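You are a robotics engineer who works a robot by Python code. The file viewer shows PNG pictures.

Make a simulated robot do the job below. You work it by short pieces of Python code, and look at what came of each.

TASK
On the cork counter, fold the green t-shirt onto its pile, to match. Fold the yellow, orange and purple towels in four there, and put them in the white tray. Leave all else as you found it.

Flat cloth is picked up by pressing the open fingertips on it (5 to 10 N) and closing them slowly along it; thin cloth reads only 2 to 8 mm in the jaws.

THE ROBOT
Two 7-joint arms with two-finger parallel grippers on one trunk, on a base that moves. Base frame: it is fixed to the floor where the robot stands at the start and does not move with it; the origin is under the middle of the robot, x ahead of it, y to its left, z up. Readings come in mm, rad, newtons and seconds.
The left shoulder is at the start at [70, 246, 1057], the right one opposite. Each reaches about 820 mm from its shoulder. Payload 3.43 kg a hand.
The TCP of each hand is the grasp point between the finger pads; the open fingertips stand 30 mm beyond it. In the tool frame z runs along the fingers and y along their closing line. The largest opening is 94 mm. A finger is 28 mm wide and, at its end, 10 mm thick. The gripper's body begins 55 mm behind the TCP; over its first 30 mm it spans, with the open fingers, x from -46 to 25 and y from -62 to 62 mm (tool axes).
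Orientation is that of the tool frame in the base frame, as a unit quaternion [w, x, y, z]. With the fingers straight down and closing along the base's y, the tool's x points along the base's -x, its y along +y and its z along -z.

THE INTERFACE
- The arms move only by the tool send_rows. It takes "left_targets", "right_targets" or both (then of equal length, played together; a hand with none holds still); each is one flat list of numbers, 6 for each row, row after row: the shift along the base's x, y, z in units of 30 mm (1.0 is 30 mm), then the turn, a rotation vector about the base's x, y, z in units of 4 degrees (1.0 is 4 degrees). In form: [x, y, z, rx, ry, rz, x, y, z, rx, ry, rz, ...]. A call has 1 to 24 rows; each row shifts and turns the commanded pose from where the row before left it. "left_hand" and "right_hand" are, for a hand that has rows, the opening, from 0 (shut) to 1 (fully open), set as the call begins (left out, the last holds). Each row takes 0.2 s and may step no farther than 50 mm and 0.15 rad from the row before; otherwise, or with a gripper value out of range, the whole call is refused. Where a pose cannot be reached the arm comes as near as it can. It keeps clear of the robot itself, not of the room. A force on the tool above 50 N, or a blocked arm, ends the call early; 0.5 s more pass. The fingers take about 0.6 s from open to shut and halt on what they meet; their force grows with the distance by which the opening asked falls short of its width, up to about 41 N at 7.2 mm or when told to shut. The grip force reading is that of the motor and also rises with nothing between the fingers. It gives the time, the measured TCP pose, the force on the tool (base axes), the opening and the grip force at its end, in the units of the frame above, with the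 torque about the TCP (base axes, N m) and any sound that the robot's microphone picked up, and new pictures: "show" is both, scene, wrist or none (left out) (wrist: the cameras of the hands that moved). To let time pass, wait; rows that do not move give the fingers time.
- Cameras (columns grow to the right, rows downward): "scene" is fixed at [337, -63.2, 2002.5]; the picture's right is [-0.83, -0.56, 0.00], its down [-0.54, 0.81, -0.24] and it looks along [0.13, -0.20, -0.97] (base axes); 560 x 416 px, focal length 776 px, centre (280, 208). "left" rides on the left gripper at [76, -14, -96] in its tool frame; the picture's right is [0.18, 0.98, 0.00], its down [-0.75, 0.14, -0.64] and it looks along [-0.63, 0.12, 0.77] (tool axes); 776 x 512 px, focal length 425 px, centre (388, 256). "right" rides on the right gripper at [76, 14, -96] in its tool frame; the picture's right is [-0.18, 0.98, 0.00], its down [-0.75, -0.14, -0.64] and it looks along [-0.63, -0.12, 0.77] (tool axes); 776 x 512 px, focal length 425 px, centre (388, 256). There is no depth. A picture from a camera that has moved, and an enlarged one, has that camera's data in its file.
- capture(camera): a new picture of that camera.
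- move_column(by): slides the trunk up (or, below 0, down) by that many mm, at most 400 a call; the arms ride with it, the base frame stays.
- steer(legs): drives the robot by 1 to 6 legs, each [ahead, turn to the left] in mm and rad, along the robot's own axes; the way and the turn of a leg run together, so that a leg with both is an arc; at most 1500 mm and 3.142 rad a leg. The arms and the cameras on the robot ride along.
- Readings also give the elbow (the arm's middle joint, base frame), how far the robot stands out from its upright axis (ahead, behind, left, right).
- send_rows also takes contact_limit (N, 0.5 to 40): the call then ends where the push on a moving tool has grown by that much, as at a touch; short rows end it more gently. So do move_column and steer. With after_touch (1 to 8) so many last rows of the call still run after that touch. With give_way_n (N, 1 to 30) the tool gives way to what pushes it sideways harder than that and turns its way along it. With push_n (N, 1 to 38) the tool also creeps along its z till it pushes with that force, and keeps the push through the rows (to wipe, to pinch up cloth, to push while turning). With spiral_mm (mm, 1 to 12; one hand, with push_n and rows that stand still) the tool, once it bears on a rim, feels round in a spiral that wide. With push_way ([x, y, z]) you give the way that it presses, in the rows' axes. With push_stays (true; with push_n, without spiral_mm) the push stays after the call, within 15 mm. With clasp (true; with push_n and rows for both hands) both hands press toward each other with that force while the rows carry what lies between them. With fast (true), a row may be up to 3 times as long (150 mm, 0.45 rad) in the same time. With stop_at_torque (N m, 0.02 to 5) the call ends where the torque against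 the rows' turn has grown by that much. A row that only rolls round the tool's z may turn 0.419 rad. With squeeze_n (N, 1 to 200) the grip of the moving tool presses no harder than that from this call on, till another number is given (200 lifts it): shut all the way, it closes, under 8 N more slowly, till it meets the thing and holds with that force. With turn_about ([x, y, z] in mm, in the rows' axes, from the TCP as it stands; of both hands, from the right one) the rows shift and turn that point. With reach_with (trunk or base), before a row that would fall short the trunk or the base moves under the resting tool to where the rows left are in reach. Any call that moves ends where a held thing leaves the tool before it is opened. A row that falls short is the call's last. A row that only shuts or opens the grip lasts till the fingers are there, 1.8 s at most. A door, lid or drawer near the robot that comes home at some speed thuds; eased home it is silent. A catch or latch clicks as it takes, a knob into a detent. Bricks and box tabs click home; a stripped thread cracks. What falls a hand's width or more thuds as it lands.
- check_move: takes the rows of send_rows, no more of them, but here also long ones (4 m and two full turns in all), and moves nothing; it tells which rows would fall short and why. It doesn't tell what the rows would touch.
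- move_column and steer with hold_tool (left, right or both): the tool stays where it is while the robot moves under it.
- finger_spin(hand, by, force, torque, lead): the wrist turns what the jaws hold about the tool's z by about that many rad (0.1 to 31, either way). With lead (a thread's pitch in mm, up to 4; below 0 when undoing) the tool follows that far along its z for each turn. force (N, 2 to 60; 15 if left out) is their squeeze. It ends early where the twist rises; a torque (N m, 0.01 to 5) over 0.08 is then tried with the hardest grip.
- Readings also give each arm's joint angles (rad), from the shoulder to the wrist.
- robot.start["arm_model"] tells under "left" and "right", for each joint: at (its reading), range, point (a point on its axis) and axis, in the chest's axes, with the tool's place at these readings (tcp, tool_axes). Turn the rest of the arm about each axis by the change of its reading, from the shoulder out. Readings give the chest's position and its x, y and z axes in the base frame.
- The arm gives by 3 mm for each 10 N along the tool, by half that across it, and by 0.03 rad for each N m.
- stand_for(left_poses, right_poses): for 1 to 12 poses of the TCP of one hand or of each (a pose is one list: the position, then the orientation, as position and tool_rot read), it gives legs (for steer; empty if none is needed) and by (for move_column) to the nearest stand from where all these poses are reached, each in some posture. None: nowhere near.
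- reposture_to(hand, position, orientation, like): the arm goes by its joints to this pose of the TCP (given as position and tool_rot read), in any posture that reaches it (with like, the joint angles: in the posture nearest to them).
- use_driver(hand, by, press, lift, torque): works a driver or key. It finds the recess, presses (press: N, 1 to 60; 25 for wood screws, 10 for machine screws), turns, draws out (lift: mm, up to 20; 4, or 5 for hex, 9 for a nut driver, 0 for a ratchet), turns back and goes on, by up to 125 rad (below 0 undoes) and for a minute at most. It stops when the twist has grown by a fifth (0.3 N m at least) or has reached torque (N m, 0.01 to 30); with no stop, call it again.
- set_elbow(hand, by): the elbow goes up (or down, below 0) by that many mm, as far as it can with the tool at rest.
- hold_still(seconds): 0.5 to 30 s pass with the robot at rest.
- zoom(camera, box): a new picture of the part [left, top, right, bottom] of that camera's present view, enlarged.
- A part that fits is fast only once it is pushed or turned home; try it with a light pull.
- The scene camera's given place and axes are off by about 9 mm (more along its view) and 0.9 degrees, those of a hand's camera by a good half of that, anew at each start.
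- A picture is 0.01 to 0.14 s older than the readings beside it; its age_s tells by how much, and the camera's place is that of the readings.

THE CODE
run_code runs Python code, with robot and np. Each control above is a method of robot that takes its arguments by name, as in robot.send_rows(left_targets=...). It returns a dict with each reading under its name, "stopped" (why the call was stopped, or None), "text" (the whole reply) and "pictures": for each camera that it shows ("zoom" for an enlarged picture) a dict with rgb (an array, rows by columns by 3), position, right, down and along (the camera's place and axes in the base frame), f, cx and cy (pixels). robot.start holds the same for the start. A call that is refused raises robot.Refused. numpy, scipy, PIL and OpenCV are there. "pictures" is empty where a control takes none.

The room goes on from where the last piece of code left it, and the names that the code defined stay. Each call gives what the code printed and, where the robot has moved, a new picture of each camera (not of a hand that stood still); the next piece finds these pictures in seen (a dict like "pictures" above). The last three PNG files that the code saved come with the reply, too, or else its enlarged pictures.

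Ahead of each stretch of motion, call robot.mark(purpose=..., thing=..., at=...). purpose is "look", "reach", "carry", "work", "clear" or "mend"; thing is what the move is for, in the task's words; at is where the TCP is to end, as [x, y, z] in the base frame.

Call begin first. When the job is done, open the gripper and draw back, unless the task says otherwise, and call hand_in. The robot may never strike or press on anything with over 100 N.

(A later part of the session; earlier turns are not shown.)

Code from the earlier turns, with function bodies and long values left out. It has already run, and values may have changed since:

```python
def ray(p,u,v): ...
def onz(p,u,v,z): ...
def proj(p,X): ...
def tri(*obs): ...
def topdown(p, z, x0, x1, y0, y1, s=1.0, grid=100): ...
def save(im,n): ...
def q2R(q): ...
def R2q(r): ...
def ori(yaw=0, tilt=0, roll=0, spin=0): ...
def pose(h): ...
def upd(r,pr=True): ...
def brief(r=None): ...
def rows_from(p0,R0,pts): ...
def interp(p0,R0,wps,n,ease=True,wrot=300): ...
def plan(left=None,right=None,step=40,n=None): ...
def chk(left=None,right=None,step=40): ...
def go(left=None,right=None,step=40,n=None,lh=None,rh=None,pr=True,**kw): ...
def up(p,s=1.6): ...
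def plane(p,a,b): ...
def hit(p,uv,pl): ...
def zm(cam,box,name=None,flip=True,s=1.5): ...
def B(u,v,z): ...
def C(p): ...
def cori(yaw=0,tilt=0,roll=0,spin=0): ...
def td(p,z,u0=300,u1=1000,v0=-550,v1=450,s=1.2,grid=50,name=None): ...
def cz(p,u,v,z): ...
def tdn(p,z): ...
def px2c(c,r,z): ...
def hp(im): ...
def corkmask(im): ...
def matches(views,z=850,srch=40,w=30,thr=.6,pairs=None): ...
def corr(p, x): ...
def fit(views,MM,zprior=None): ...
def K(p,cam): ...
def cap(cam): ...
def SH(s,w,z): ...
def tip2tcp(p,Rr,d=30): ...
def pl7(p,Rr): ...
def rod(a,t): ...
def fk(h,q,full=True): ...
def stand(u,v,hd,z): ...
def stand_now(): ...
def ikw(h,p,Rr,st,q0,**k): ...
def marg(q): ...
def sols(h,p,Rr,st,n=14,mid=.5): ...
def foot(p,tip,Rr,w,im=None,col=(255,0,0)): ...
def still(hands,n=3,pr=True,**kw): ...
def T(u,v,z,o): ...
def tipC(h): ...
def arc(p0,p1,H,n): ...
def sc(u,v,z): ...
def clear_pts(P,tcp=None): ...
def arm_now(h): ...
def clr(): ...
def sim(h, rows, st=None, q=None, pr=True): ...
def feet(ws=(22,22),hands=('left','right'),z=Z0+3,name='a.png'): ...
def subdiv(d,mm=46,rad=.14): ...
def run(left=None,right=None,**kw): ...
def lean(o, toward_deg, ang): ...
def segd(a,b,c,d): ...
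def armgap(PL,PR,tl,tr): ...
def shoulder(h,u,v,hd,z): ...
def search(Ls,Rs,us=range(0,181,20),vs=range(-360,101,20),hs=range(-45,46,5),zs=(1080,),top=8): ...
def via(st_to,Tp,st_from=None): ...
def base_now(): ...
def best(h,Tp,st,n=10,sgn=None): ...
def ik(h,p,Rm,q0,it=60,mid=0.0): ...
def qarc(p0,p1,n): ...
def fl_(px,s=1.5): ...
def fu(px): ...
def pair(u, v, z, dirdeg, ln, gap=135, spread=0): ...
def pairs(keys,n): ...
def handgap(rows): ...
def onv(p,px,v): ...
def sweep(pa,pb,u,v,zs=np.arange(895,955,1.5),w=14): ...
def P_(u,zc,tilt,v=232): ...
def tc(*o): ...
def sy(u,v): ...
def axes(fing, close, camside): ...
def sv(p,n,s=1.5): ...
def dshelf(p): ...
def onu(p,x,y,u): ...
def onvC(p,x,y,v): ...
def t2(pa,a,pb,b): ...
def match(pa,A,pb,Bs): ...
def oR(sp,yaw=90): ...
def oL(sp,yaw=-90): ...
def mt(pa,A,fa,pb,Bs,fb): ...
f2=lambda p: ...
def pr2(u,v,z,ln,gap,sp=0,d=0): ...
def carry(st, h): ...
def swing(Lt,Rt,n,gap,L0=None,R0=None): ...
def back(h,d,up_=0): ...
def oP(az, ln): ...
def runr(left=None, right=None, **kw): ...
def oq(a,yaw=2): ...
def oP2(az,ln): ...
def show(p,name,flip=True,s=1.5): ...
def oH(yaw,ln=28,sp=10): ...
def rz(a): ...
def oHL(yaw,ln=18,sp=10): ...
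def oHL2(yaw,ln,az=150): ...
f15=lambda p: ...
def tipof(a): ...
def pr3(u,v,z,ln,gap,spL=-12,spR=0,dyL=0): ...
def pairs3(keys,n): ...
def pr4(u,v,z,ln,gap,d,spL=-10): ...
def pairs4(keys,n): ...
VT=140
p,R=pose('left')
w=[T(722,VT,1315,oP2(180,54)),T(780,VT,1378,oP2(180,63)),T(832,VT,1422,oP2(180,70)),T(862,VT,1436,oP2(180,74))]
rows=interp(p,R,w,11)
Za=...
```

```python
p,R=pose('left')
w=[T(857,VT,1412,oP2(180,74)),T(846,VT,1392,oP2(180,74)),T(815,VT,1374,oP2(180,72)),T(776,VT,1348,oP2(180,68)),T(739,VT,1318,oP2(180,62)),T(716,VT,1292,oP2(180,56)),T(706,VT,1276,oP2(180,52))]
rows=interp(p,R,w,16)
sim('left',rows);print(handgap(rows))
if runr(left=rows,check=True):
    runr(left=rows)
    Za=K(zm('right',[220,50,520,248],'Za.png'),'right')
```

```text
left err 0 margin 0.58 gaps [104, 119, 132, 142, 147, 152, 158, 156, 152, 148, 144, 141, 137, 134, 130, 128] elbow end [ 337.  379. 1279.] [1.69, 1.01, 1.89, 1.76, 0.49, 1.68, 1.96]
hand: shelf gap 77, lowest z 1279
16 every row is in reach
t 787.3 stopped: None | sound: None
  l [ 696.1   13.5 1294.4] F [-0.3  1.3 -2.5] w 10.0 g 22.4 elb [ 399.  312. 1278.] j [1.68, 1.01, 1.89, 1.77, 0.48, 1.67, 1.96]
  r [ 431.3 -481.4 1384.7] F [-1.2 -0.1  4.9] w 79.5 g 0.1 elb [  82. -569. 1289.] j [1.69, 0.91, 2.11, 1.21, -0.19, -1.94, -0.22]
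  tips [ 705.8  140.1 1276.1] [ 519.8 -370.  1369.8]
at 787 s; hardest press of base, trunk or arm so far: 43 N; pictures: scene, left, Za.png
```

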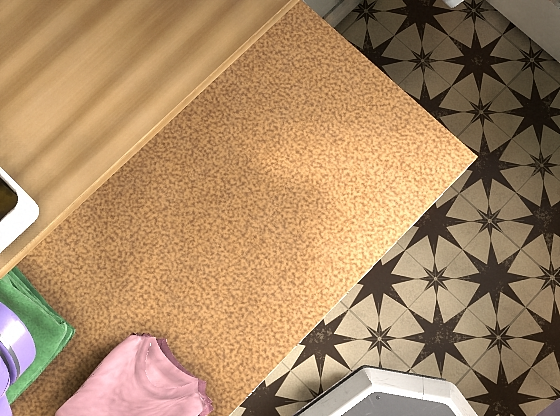

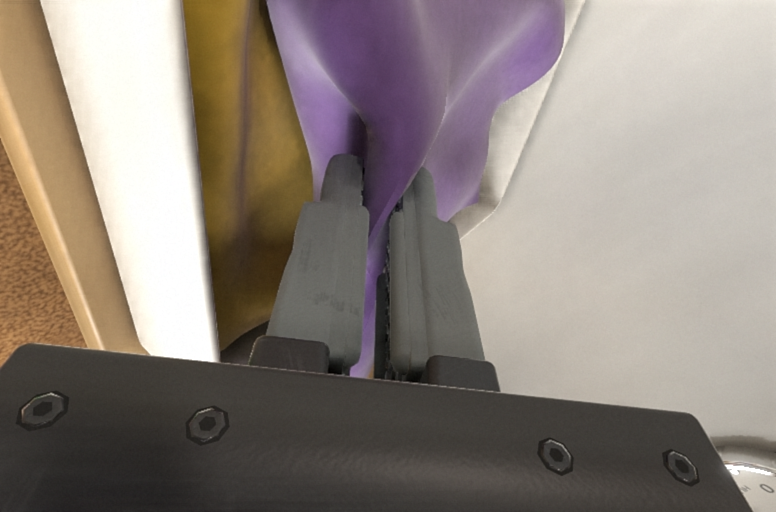

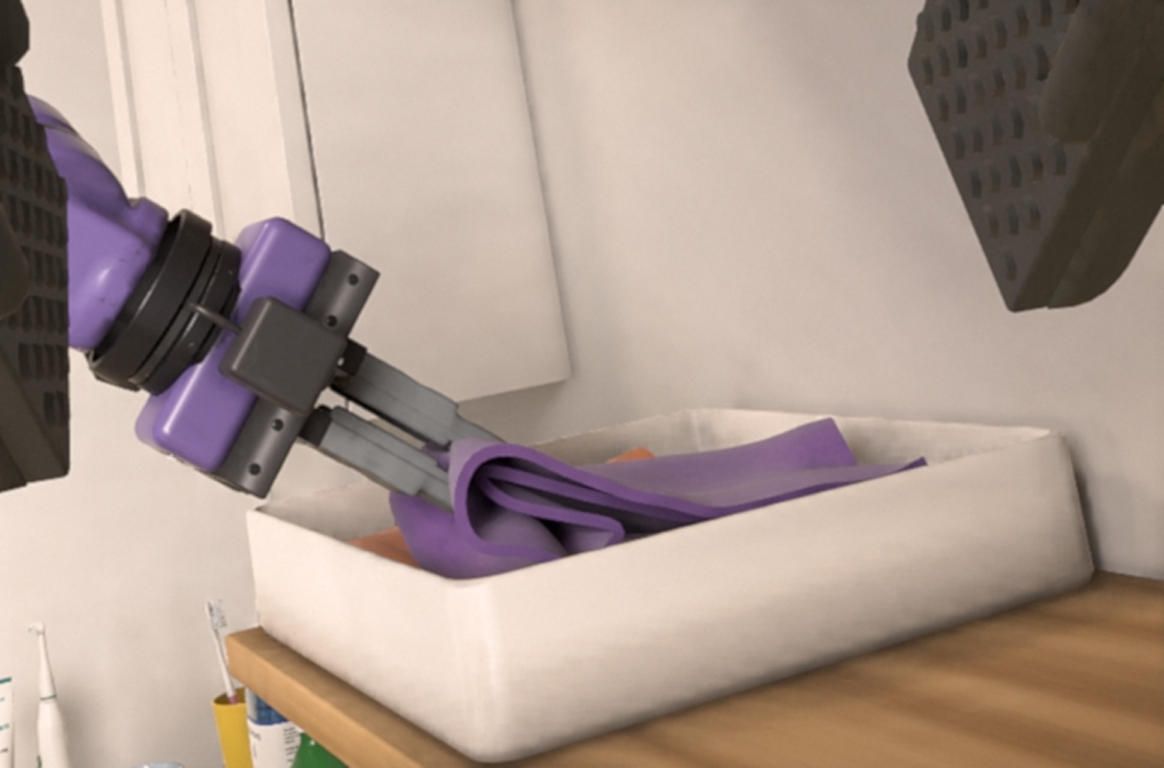

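```python
print([onvC(Za,*fl_(px),70).round().tolist() for px in [(452,490),(922,460),(620,530)]],[onvC(Za,*fl_((832,420)),v).round().tolist() for v in (170,200)])
p,R=pose('left')
rows=interp(p,R,[T(694,VT,1269,oP2(180,46))],3)
runr(left=rows,pr=False)
Za=K(zm('right',[220,50,520,248],'Za0.png'),'right')
endL=T(688,135,1378,oP2(180,24))
robot.mark(purpose='clear',thing='purple towel',at=list(map(float,endL[0])))
still(['left'],2,left_hand=26/94,pr=False)
p,R=pose('left')
rows=interp(p,R,[back('left',42,14),endL],7)
sim('left',rows)
runr(left=rows);clr()
Za=K(zm('right',[220,50,520,248],'Za.png'),'right')
La=cap('left');save(td(La,1250,600,950,0,300,s=2.6),'td.png')
```

```text
[[666.0, 70.0, 1287.0], [867.0, 70.0, 1258.0], [729.0, 70.0, 1260.0]] [[892.0, 170.0, 1266.0], [911.0, 200.0, 1262.0]]
left err 0 margin 0.58 gaps [148, 169, 143, 108, 73, 39, 21] elbow end [ 361.  276. 1388.] [2.13, 0.58, 1.67, 0.96, 0.67, 2.28, 1.28]
t 791.2 stopped: None | sound: None
  l [ 688.3    9.6 1406. ] F [-0.7  0.9 -1.1] w 25.9 g 0.1 elb [ 404.  207. 1389.] j [2.13, 0.58, 1.66, 0.96, 0.68, 2.27, 1.28]
  r [ 431.2 -481.5 1384.6] F [-1.  -0.3  4.7] w 79.5 g 0.1 elb [  82. -569. 1289.] j [1.69, 0.91, 2.11, 1.21, -0.19, -1.94, -0.22]
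  tips [ 687.4  134.9 1378.7] [ 519.7 -370.1 1369.7]
   left elbow [ 360.  277. 1389.] wrist [ 597.  135. 1579.] shelf gap [272.  21.  23.]
   right elbow [ 185. -544. 1289.] wrist [ 461. -551. 1480.] shelf gap [399. 184. 186.]
at 791 s; hardest press of base, trunk or arm so far: 43 N; pictures: scene, left, Za0.png, Za.png, td.png
```

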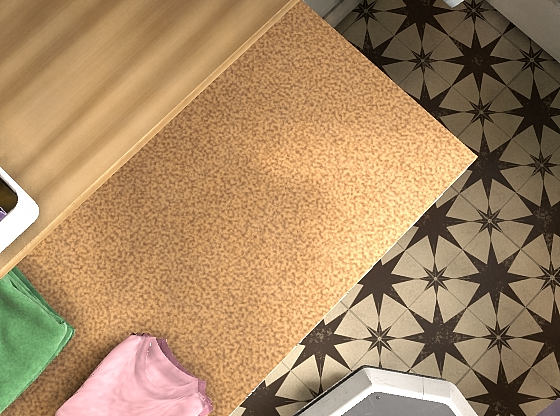

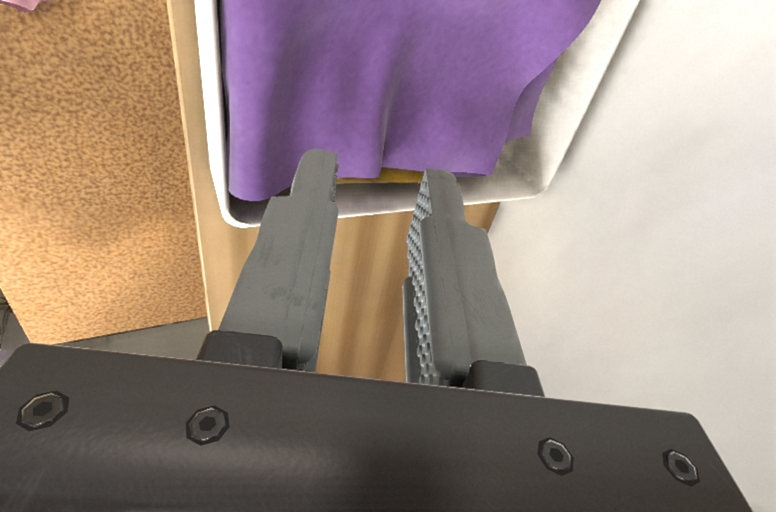

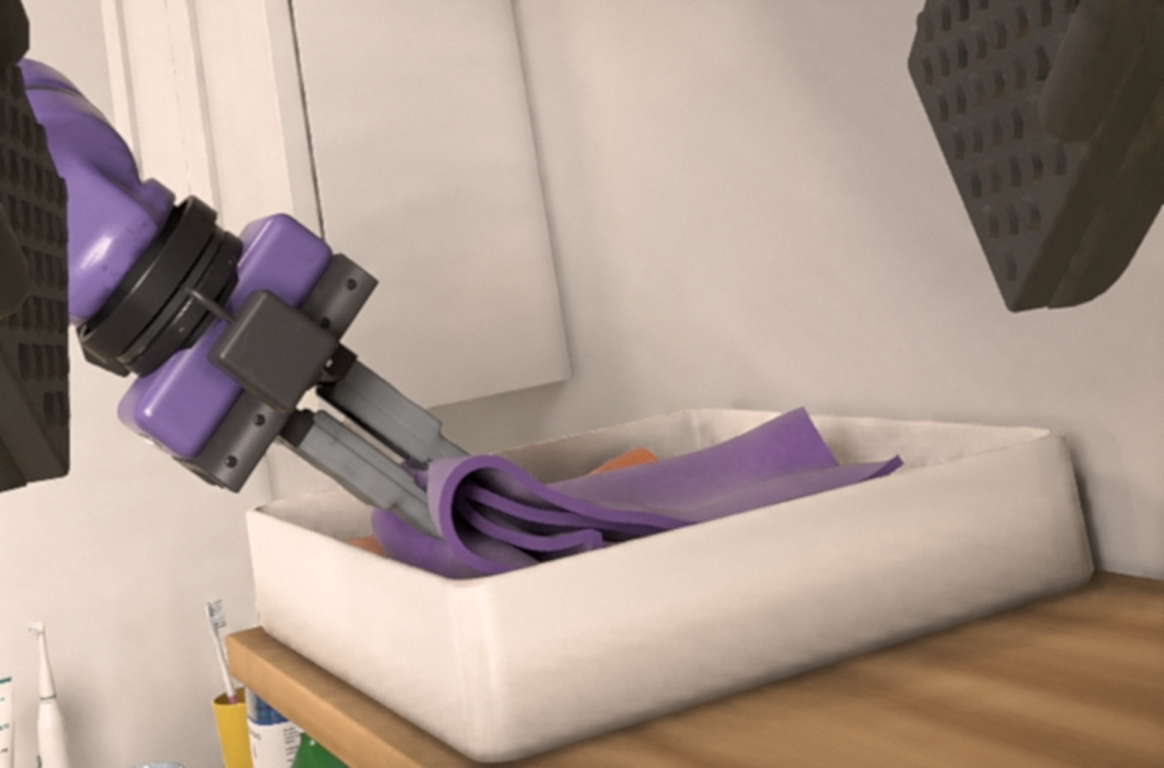

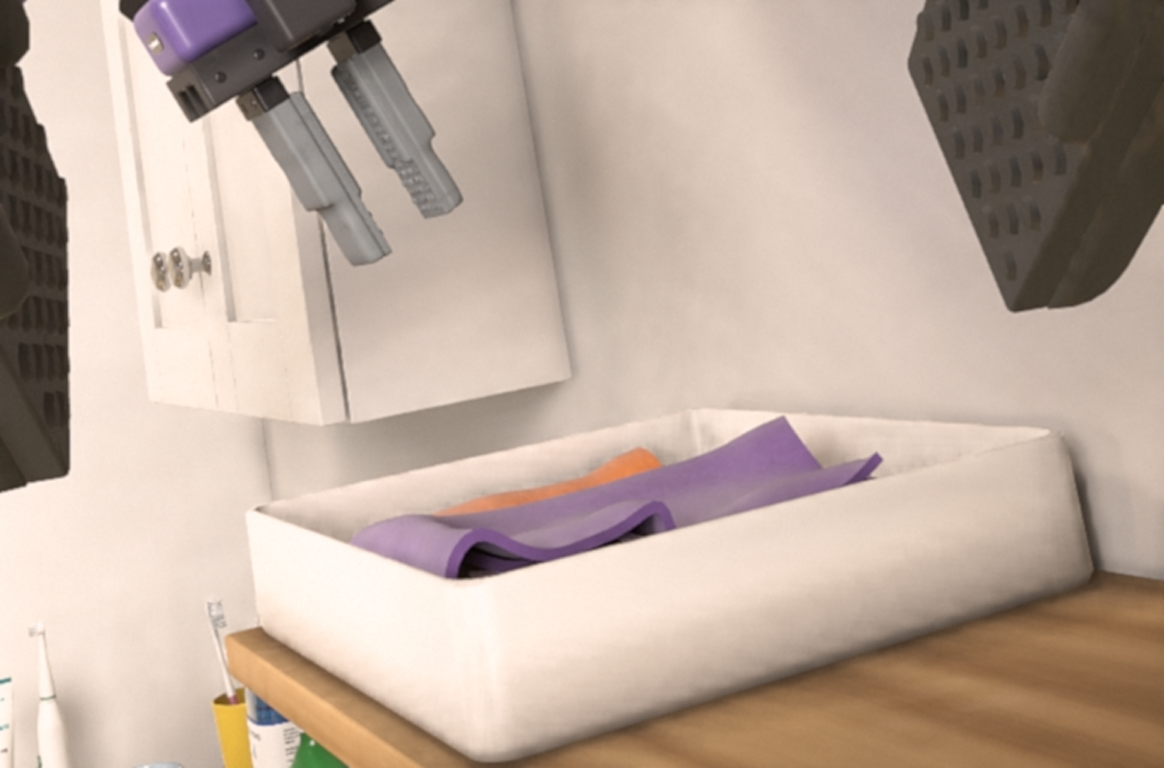

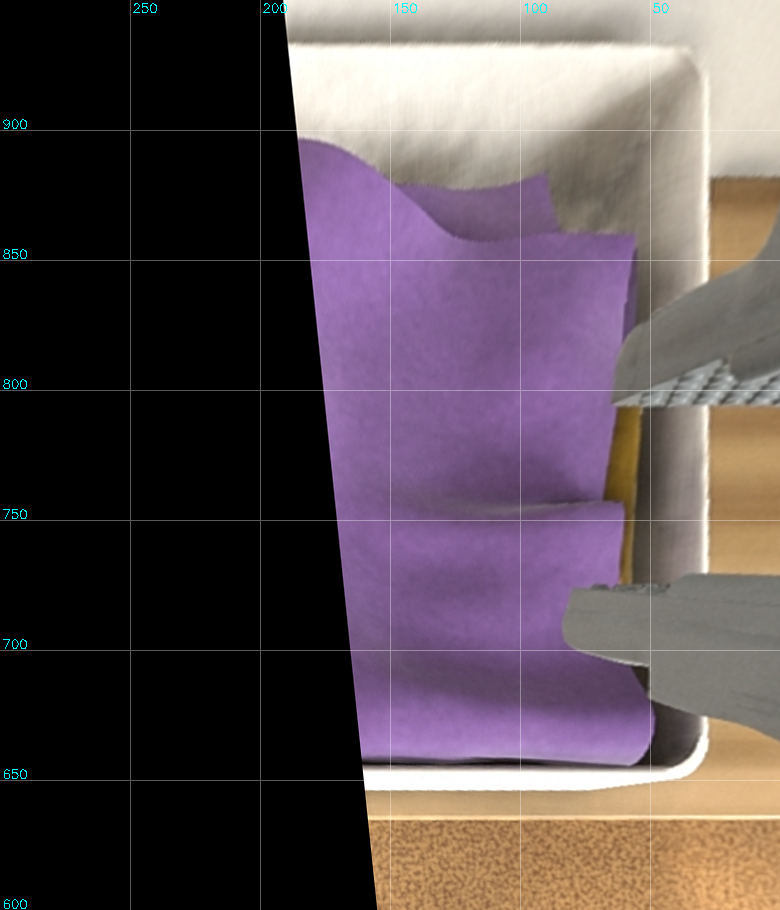

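```python
p,R=pose('left')
Lv=T(596,185,1425,lean(cori(-22),180,27))
rows=interp(p,R,[T(635,160,1392,lean(cori(-55),180,28)),Lv],10)
sim('left',rows);print(handgap(rows))
if runr(left=rows,check=True):
    robot.mark(purpose='clear',thing='purple towel',at=list(map(float,Lv[0])))
    runr(left=rows,lh=90/94);clr()
    La=cap('left');show(La,'La.png');save(td(La,1250,600,950,0,380,s=2.4),'td.png')
```

```text
left err 0 margin 0.25 gaps [24, 31, 40, 50, 60, 65, 69, 74, 78, 80] elbow end [ 322.  347. 1384.] [2.22, 0.84, 1.78, 1.34, 0.46, 2.61, 2.33]
hand: shelf gap 66, lowest z 1430
10 every row is in reach
t 793.7 stopped: None | sound: None
  l [ 606.8   76.2 1452.3] F [-0.4  0.4 -1. ] w 89.8 g 0.0 elb [ 378.  284. 1387.] j [2.23, 0.84, 1.76, 1.33, 0.49, 2.59, 2.35]
  r [ 431.2 -481.2 1384.7] F [-0.7 -0.1  4.8] w 79.5 g 0.0 elb [  82. -569. 1289.] j [1.69, 0.91, 2.12, 1.21, -0.19, -1.94, -0.22]
  tips [ 596.3  185.4 1425.5] [ 519.7 -369.8 1369.8]
   left elbow [ 320.  348. 1387.] wrist [ 497.  186. 1622.] shelf gap [305.  83.  79.]
   right elbow [ 184. -544. 1289.] wrist [ 461. -552. 1479.] shelf gap [400. 185. 187.]
at 794 s; hardest press of base, trunk or arm so far: 43 N; pictures: scene, left, La.png, td.png
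```

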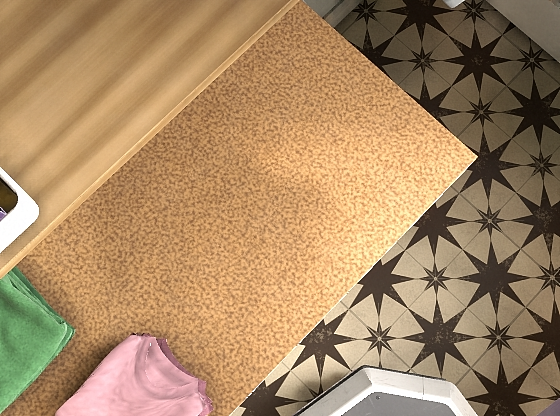

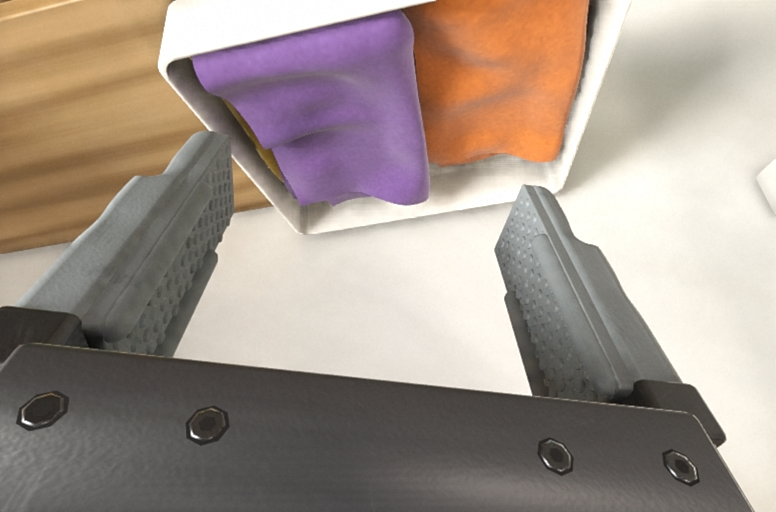

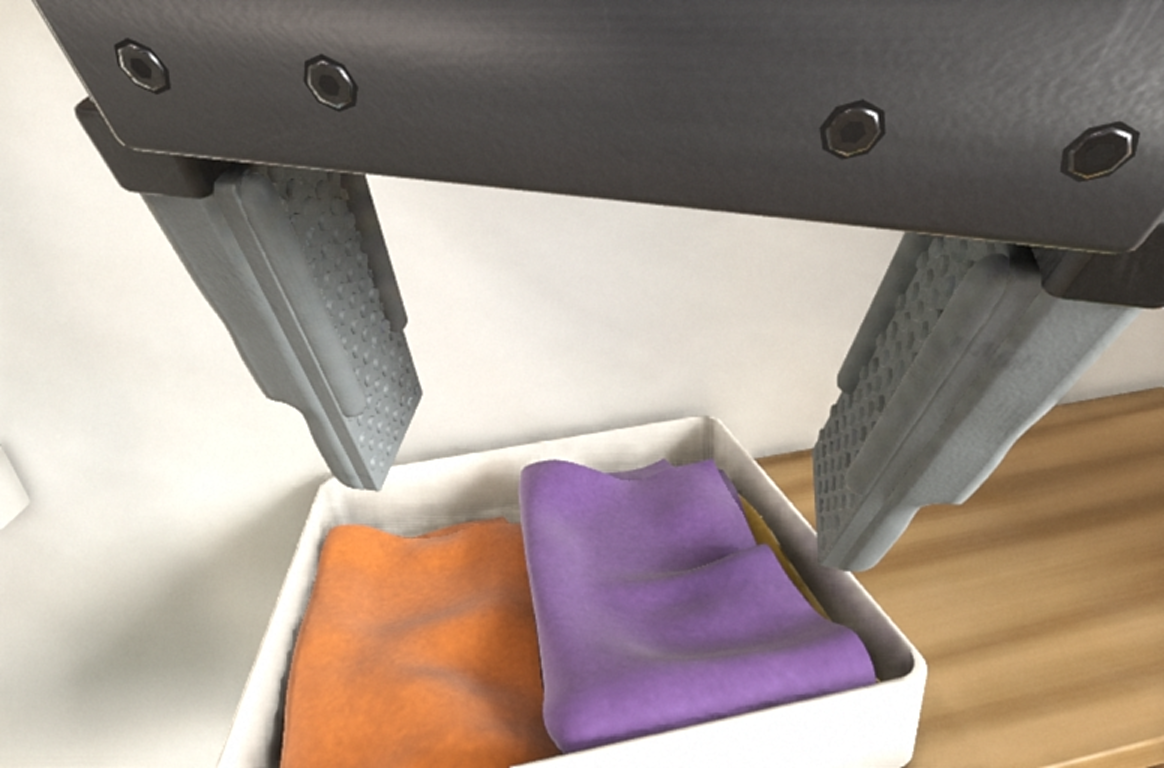

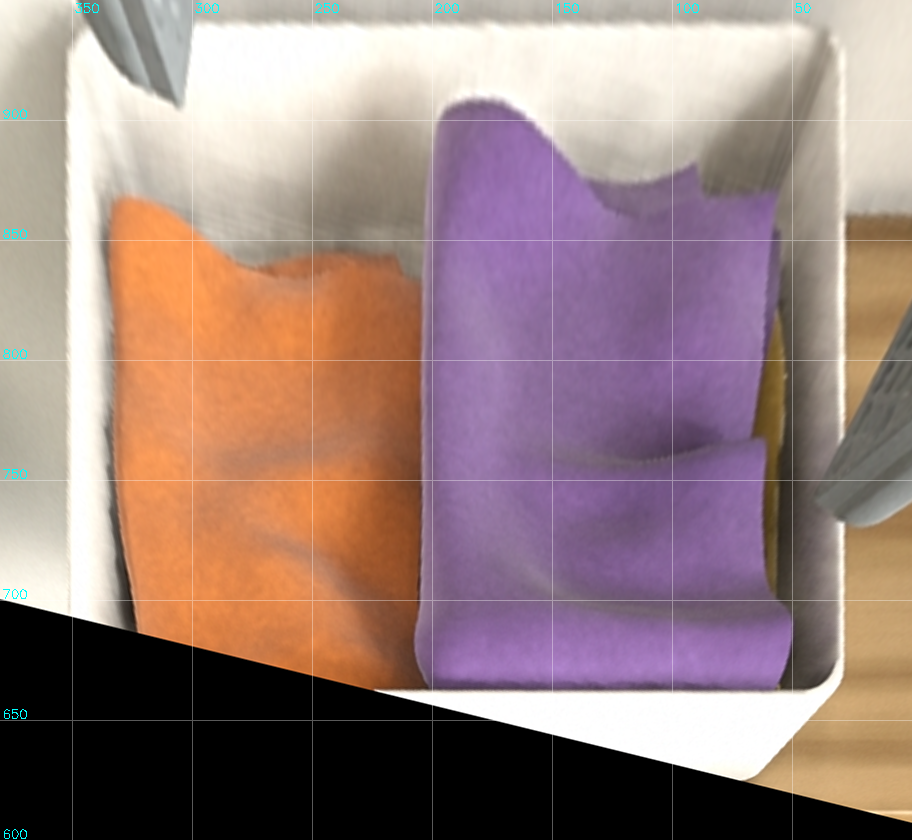

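```python
Zl=K(zm('left',[140,0,660,260],'Zl.png'),'left')
Za=K(zm('right',[240,55,480,190],'Za.png'),'right')
Zs=K(zm('scene',[0,230,250,416],'Zs.png',flip=False,s=2),'scene')
print(t2(Zl,(0,0),Za,(0,0)) if False else '')
r=upd(robot.hold_still(seconds=1),True)
```

```text
t 794.7 stopped: None | sound: None
  l [ 606.8   75.5 1452.2] F [-0.1  0.6 -1.1] w 89.8 g 0.0 elb [ 378.  284. 1387.] j [2.23, 0.84, 1.76, 1.33, 0.49, 2.59, 2.35]
  r [ 431.2 -481.4 1384.7] F [-0.7 -0.3  4.8] w 79.5 g 0.1 elb [  82. -569. 1289.] j [1.69, 0.91, 2.12, 1.21, -0.19, -1.94, -0.22]
at 795 s; hardest press of base, trunk or arm so far: 43 N; pictures: scene, Zl.png, Za.png, Zs.png
```

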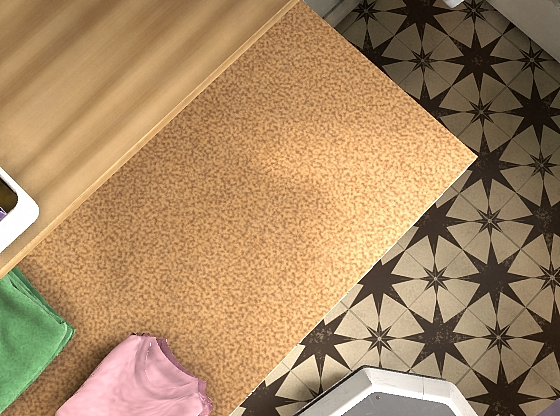

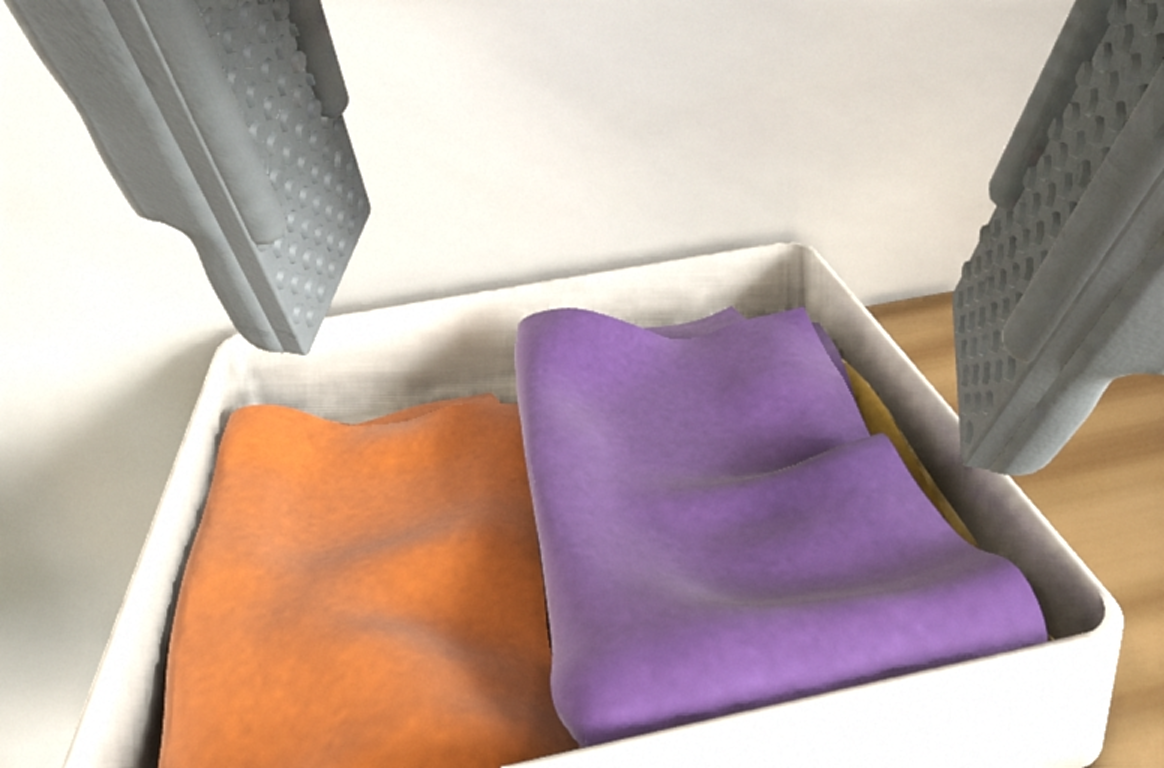

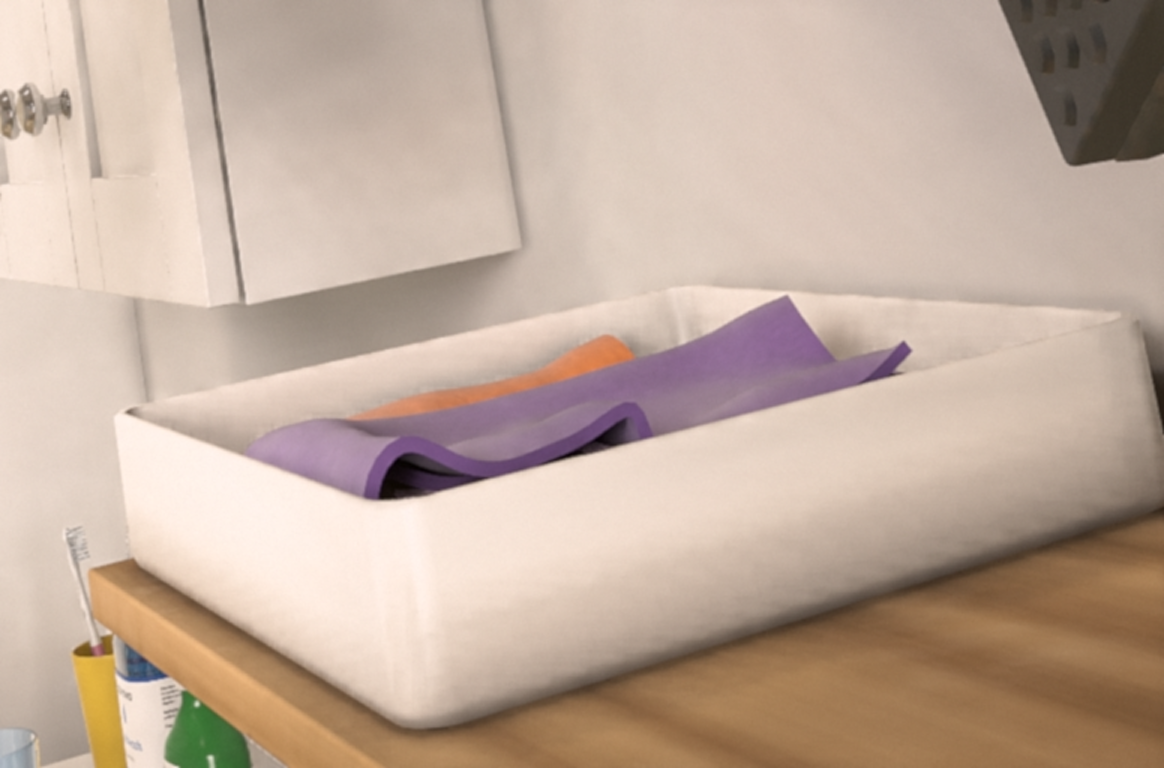

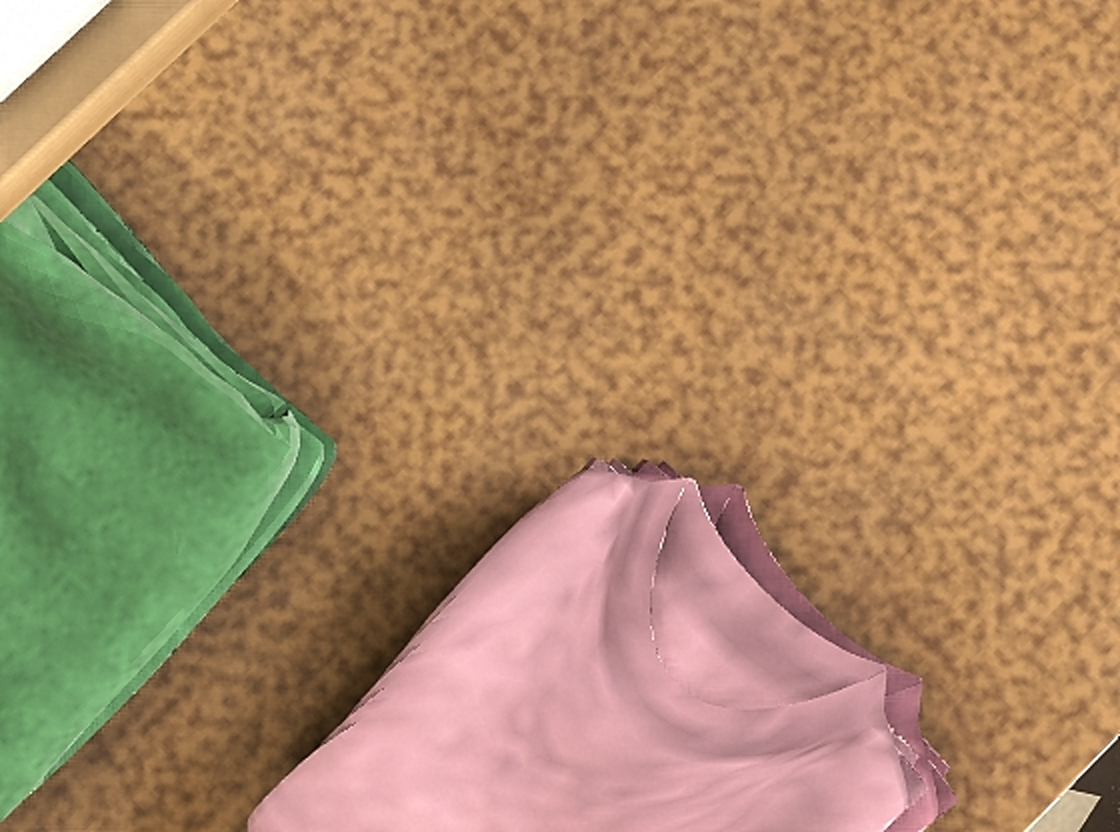

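Request:
hand_in()

```text
Handed in.
```

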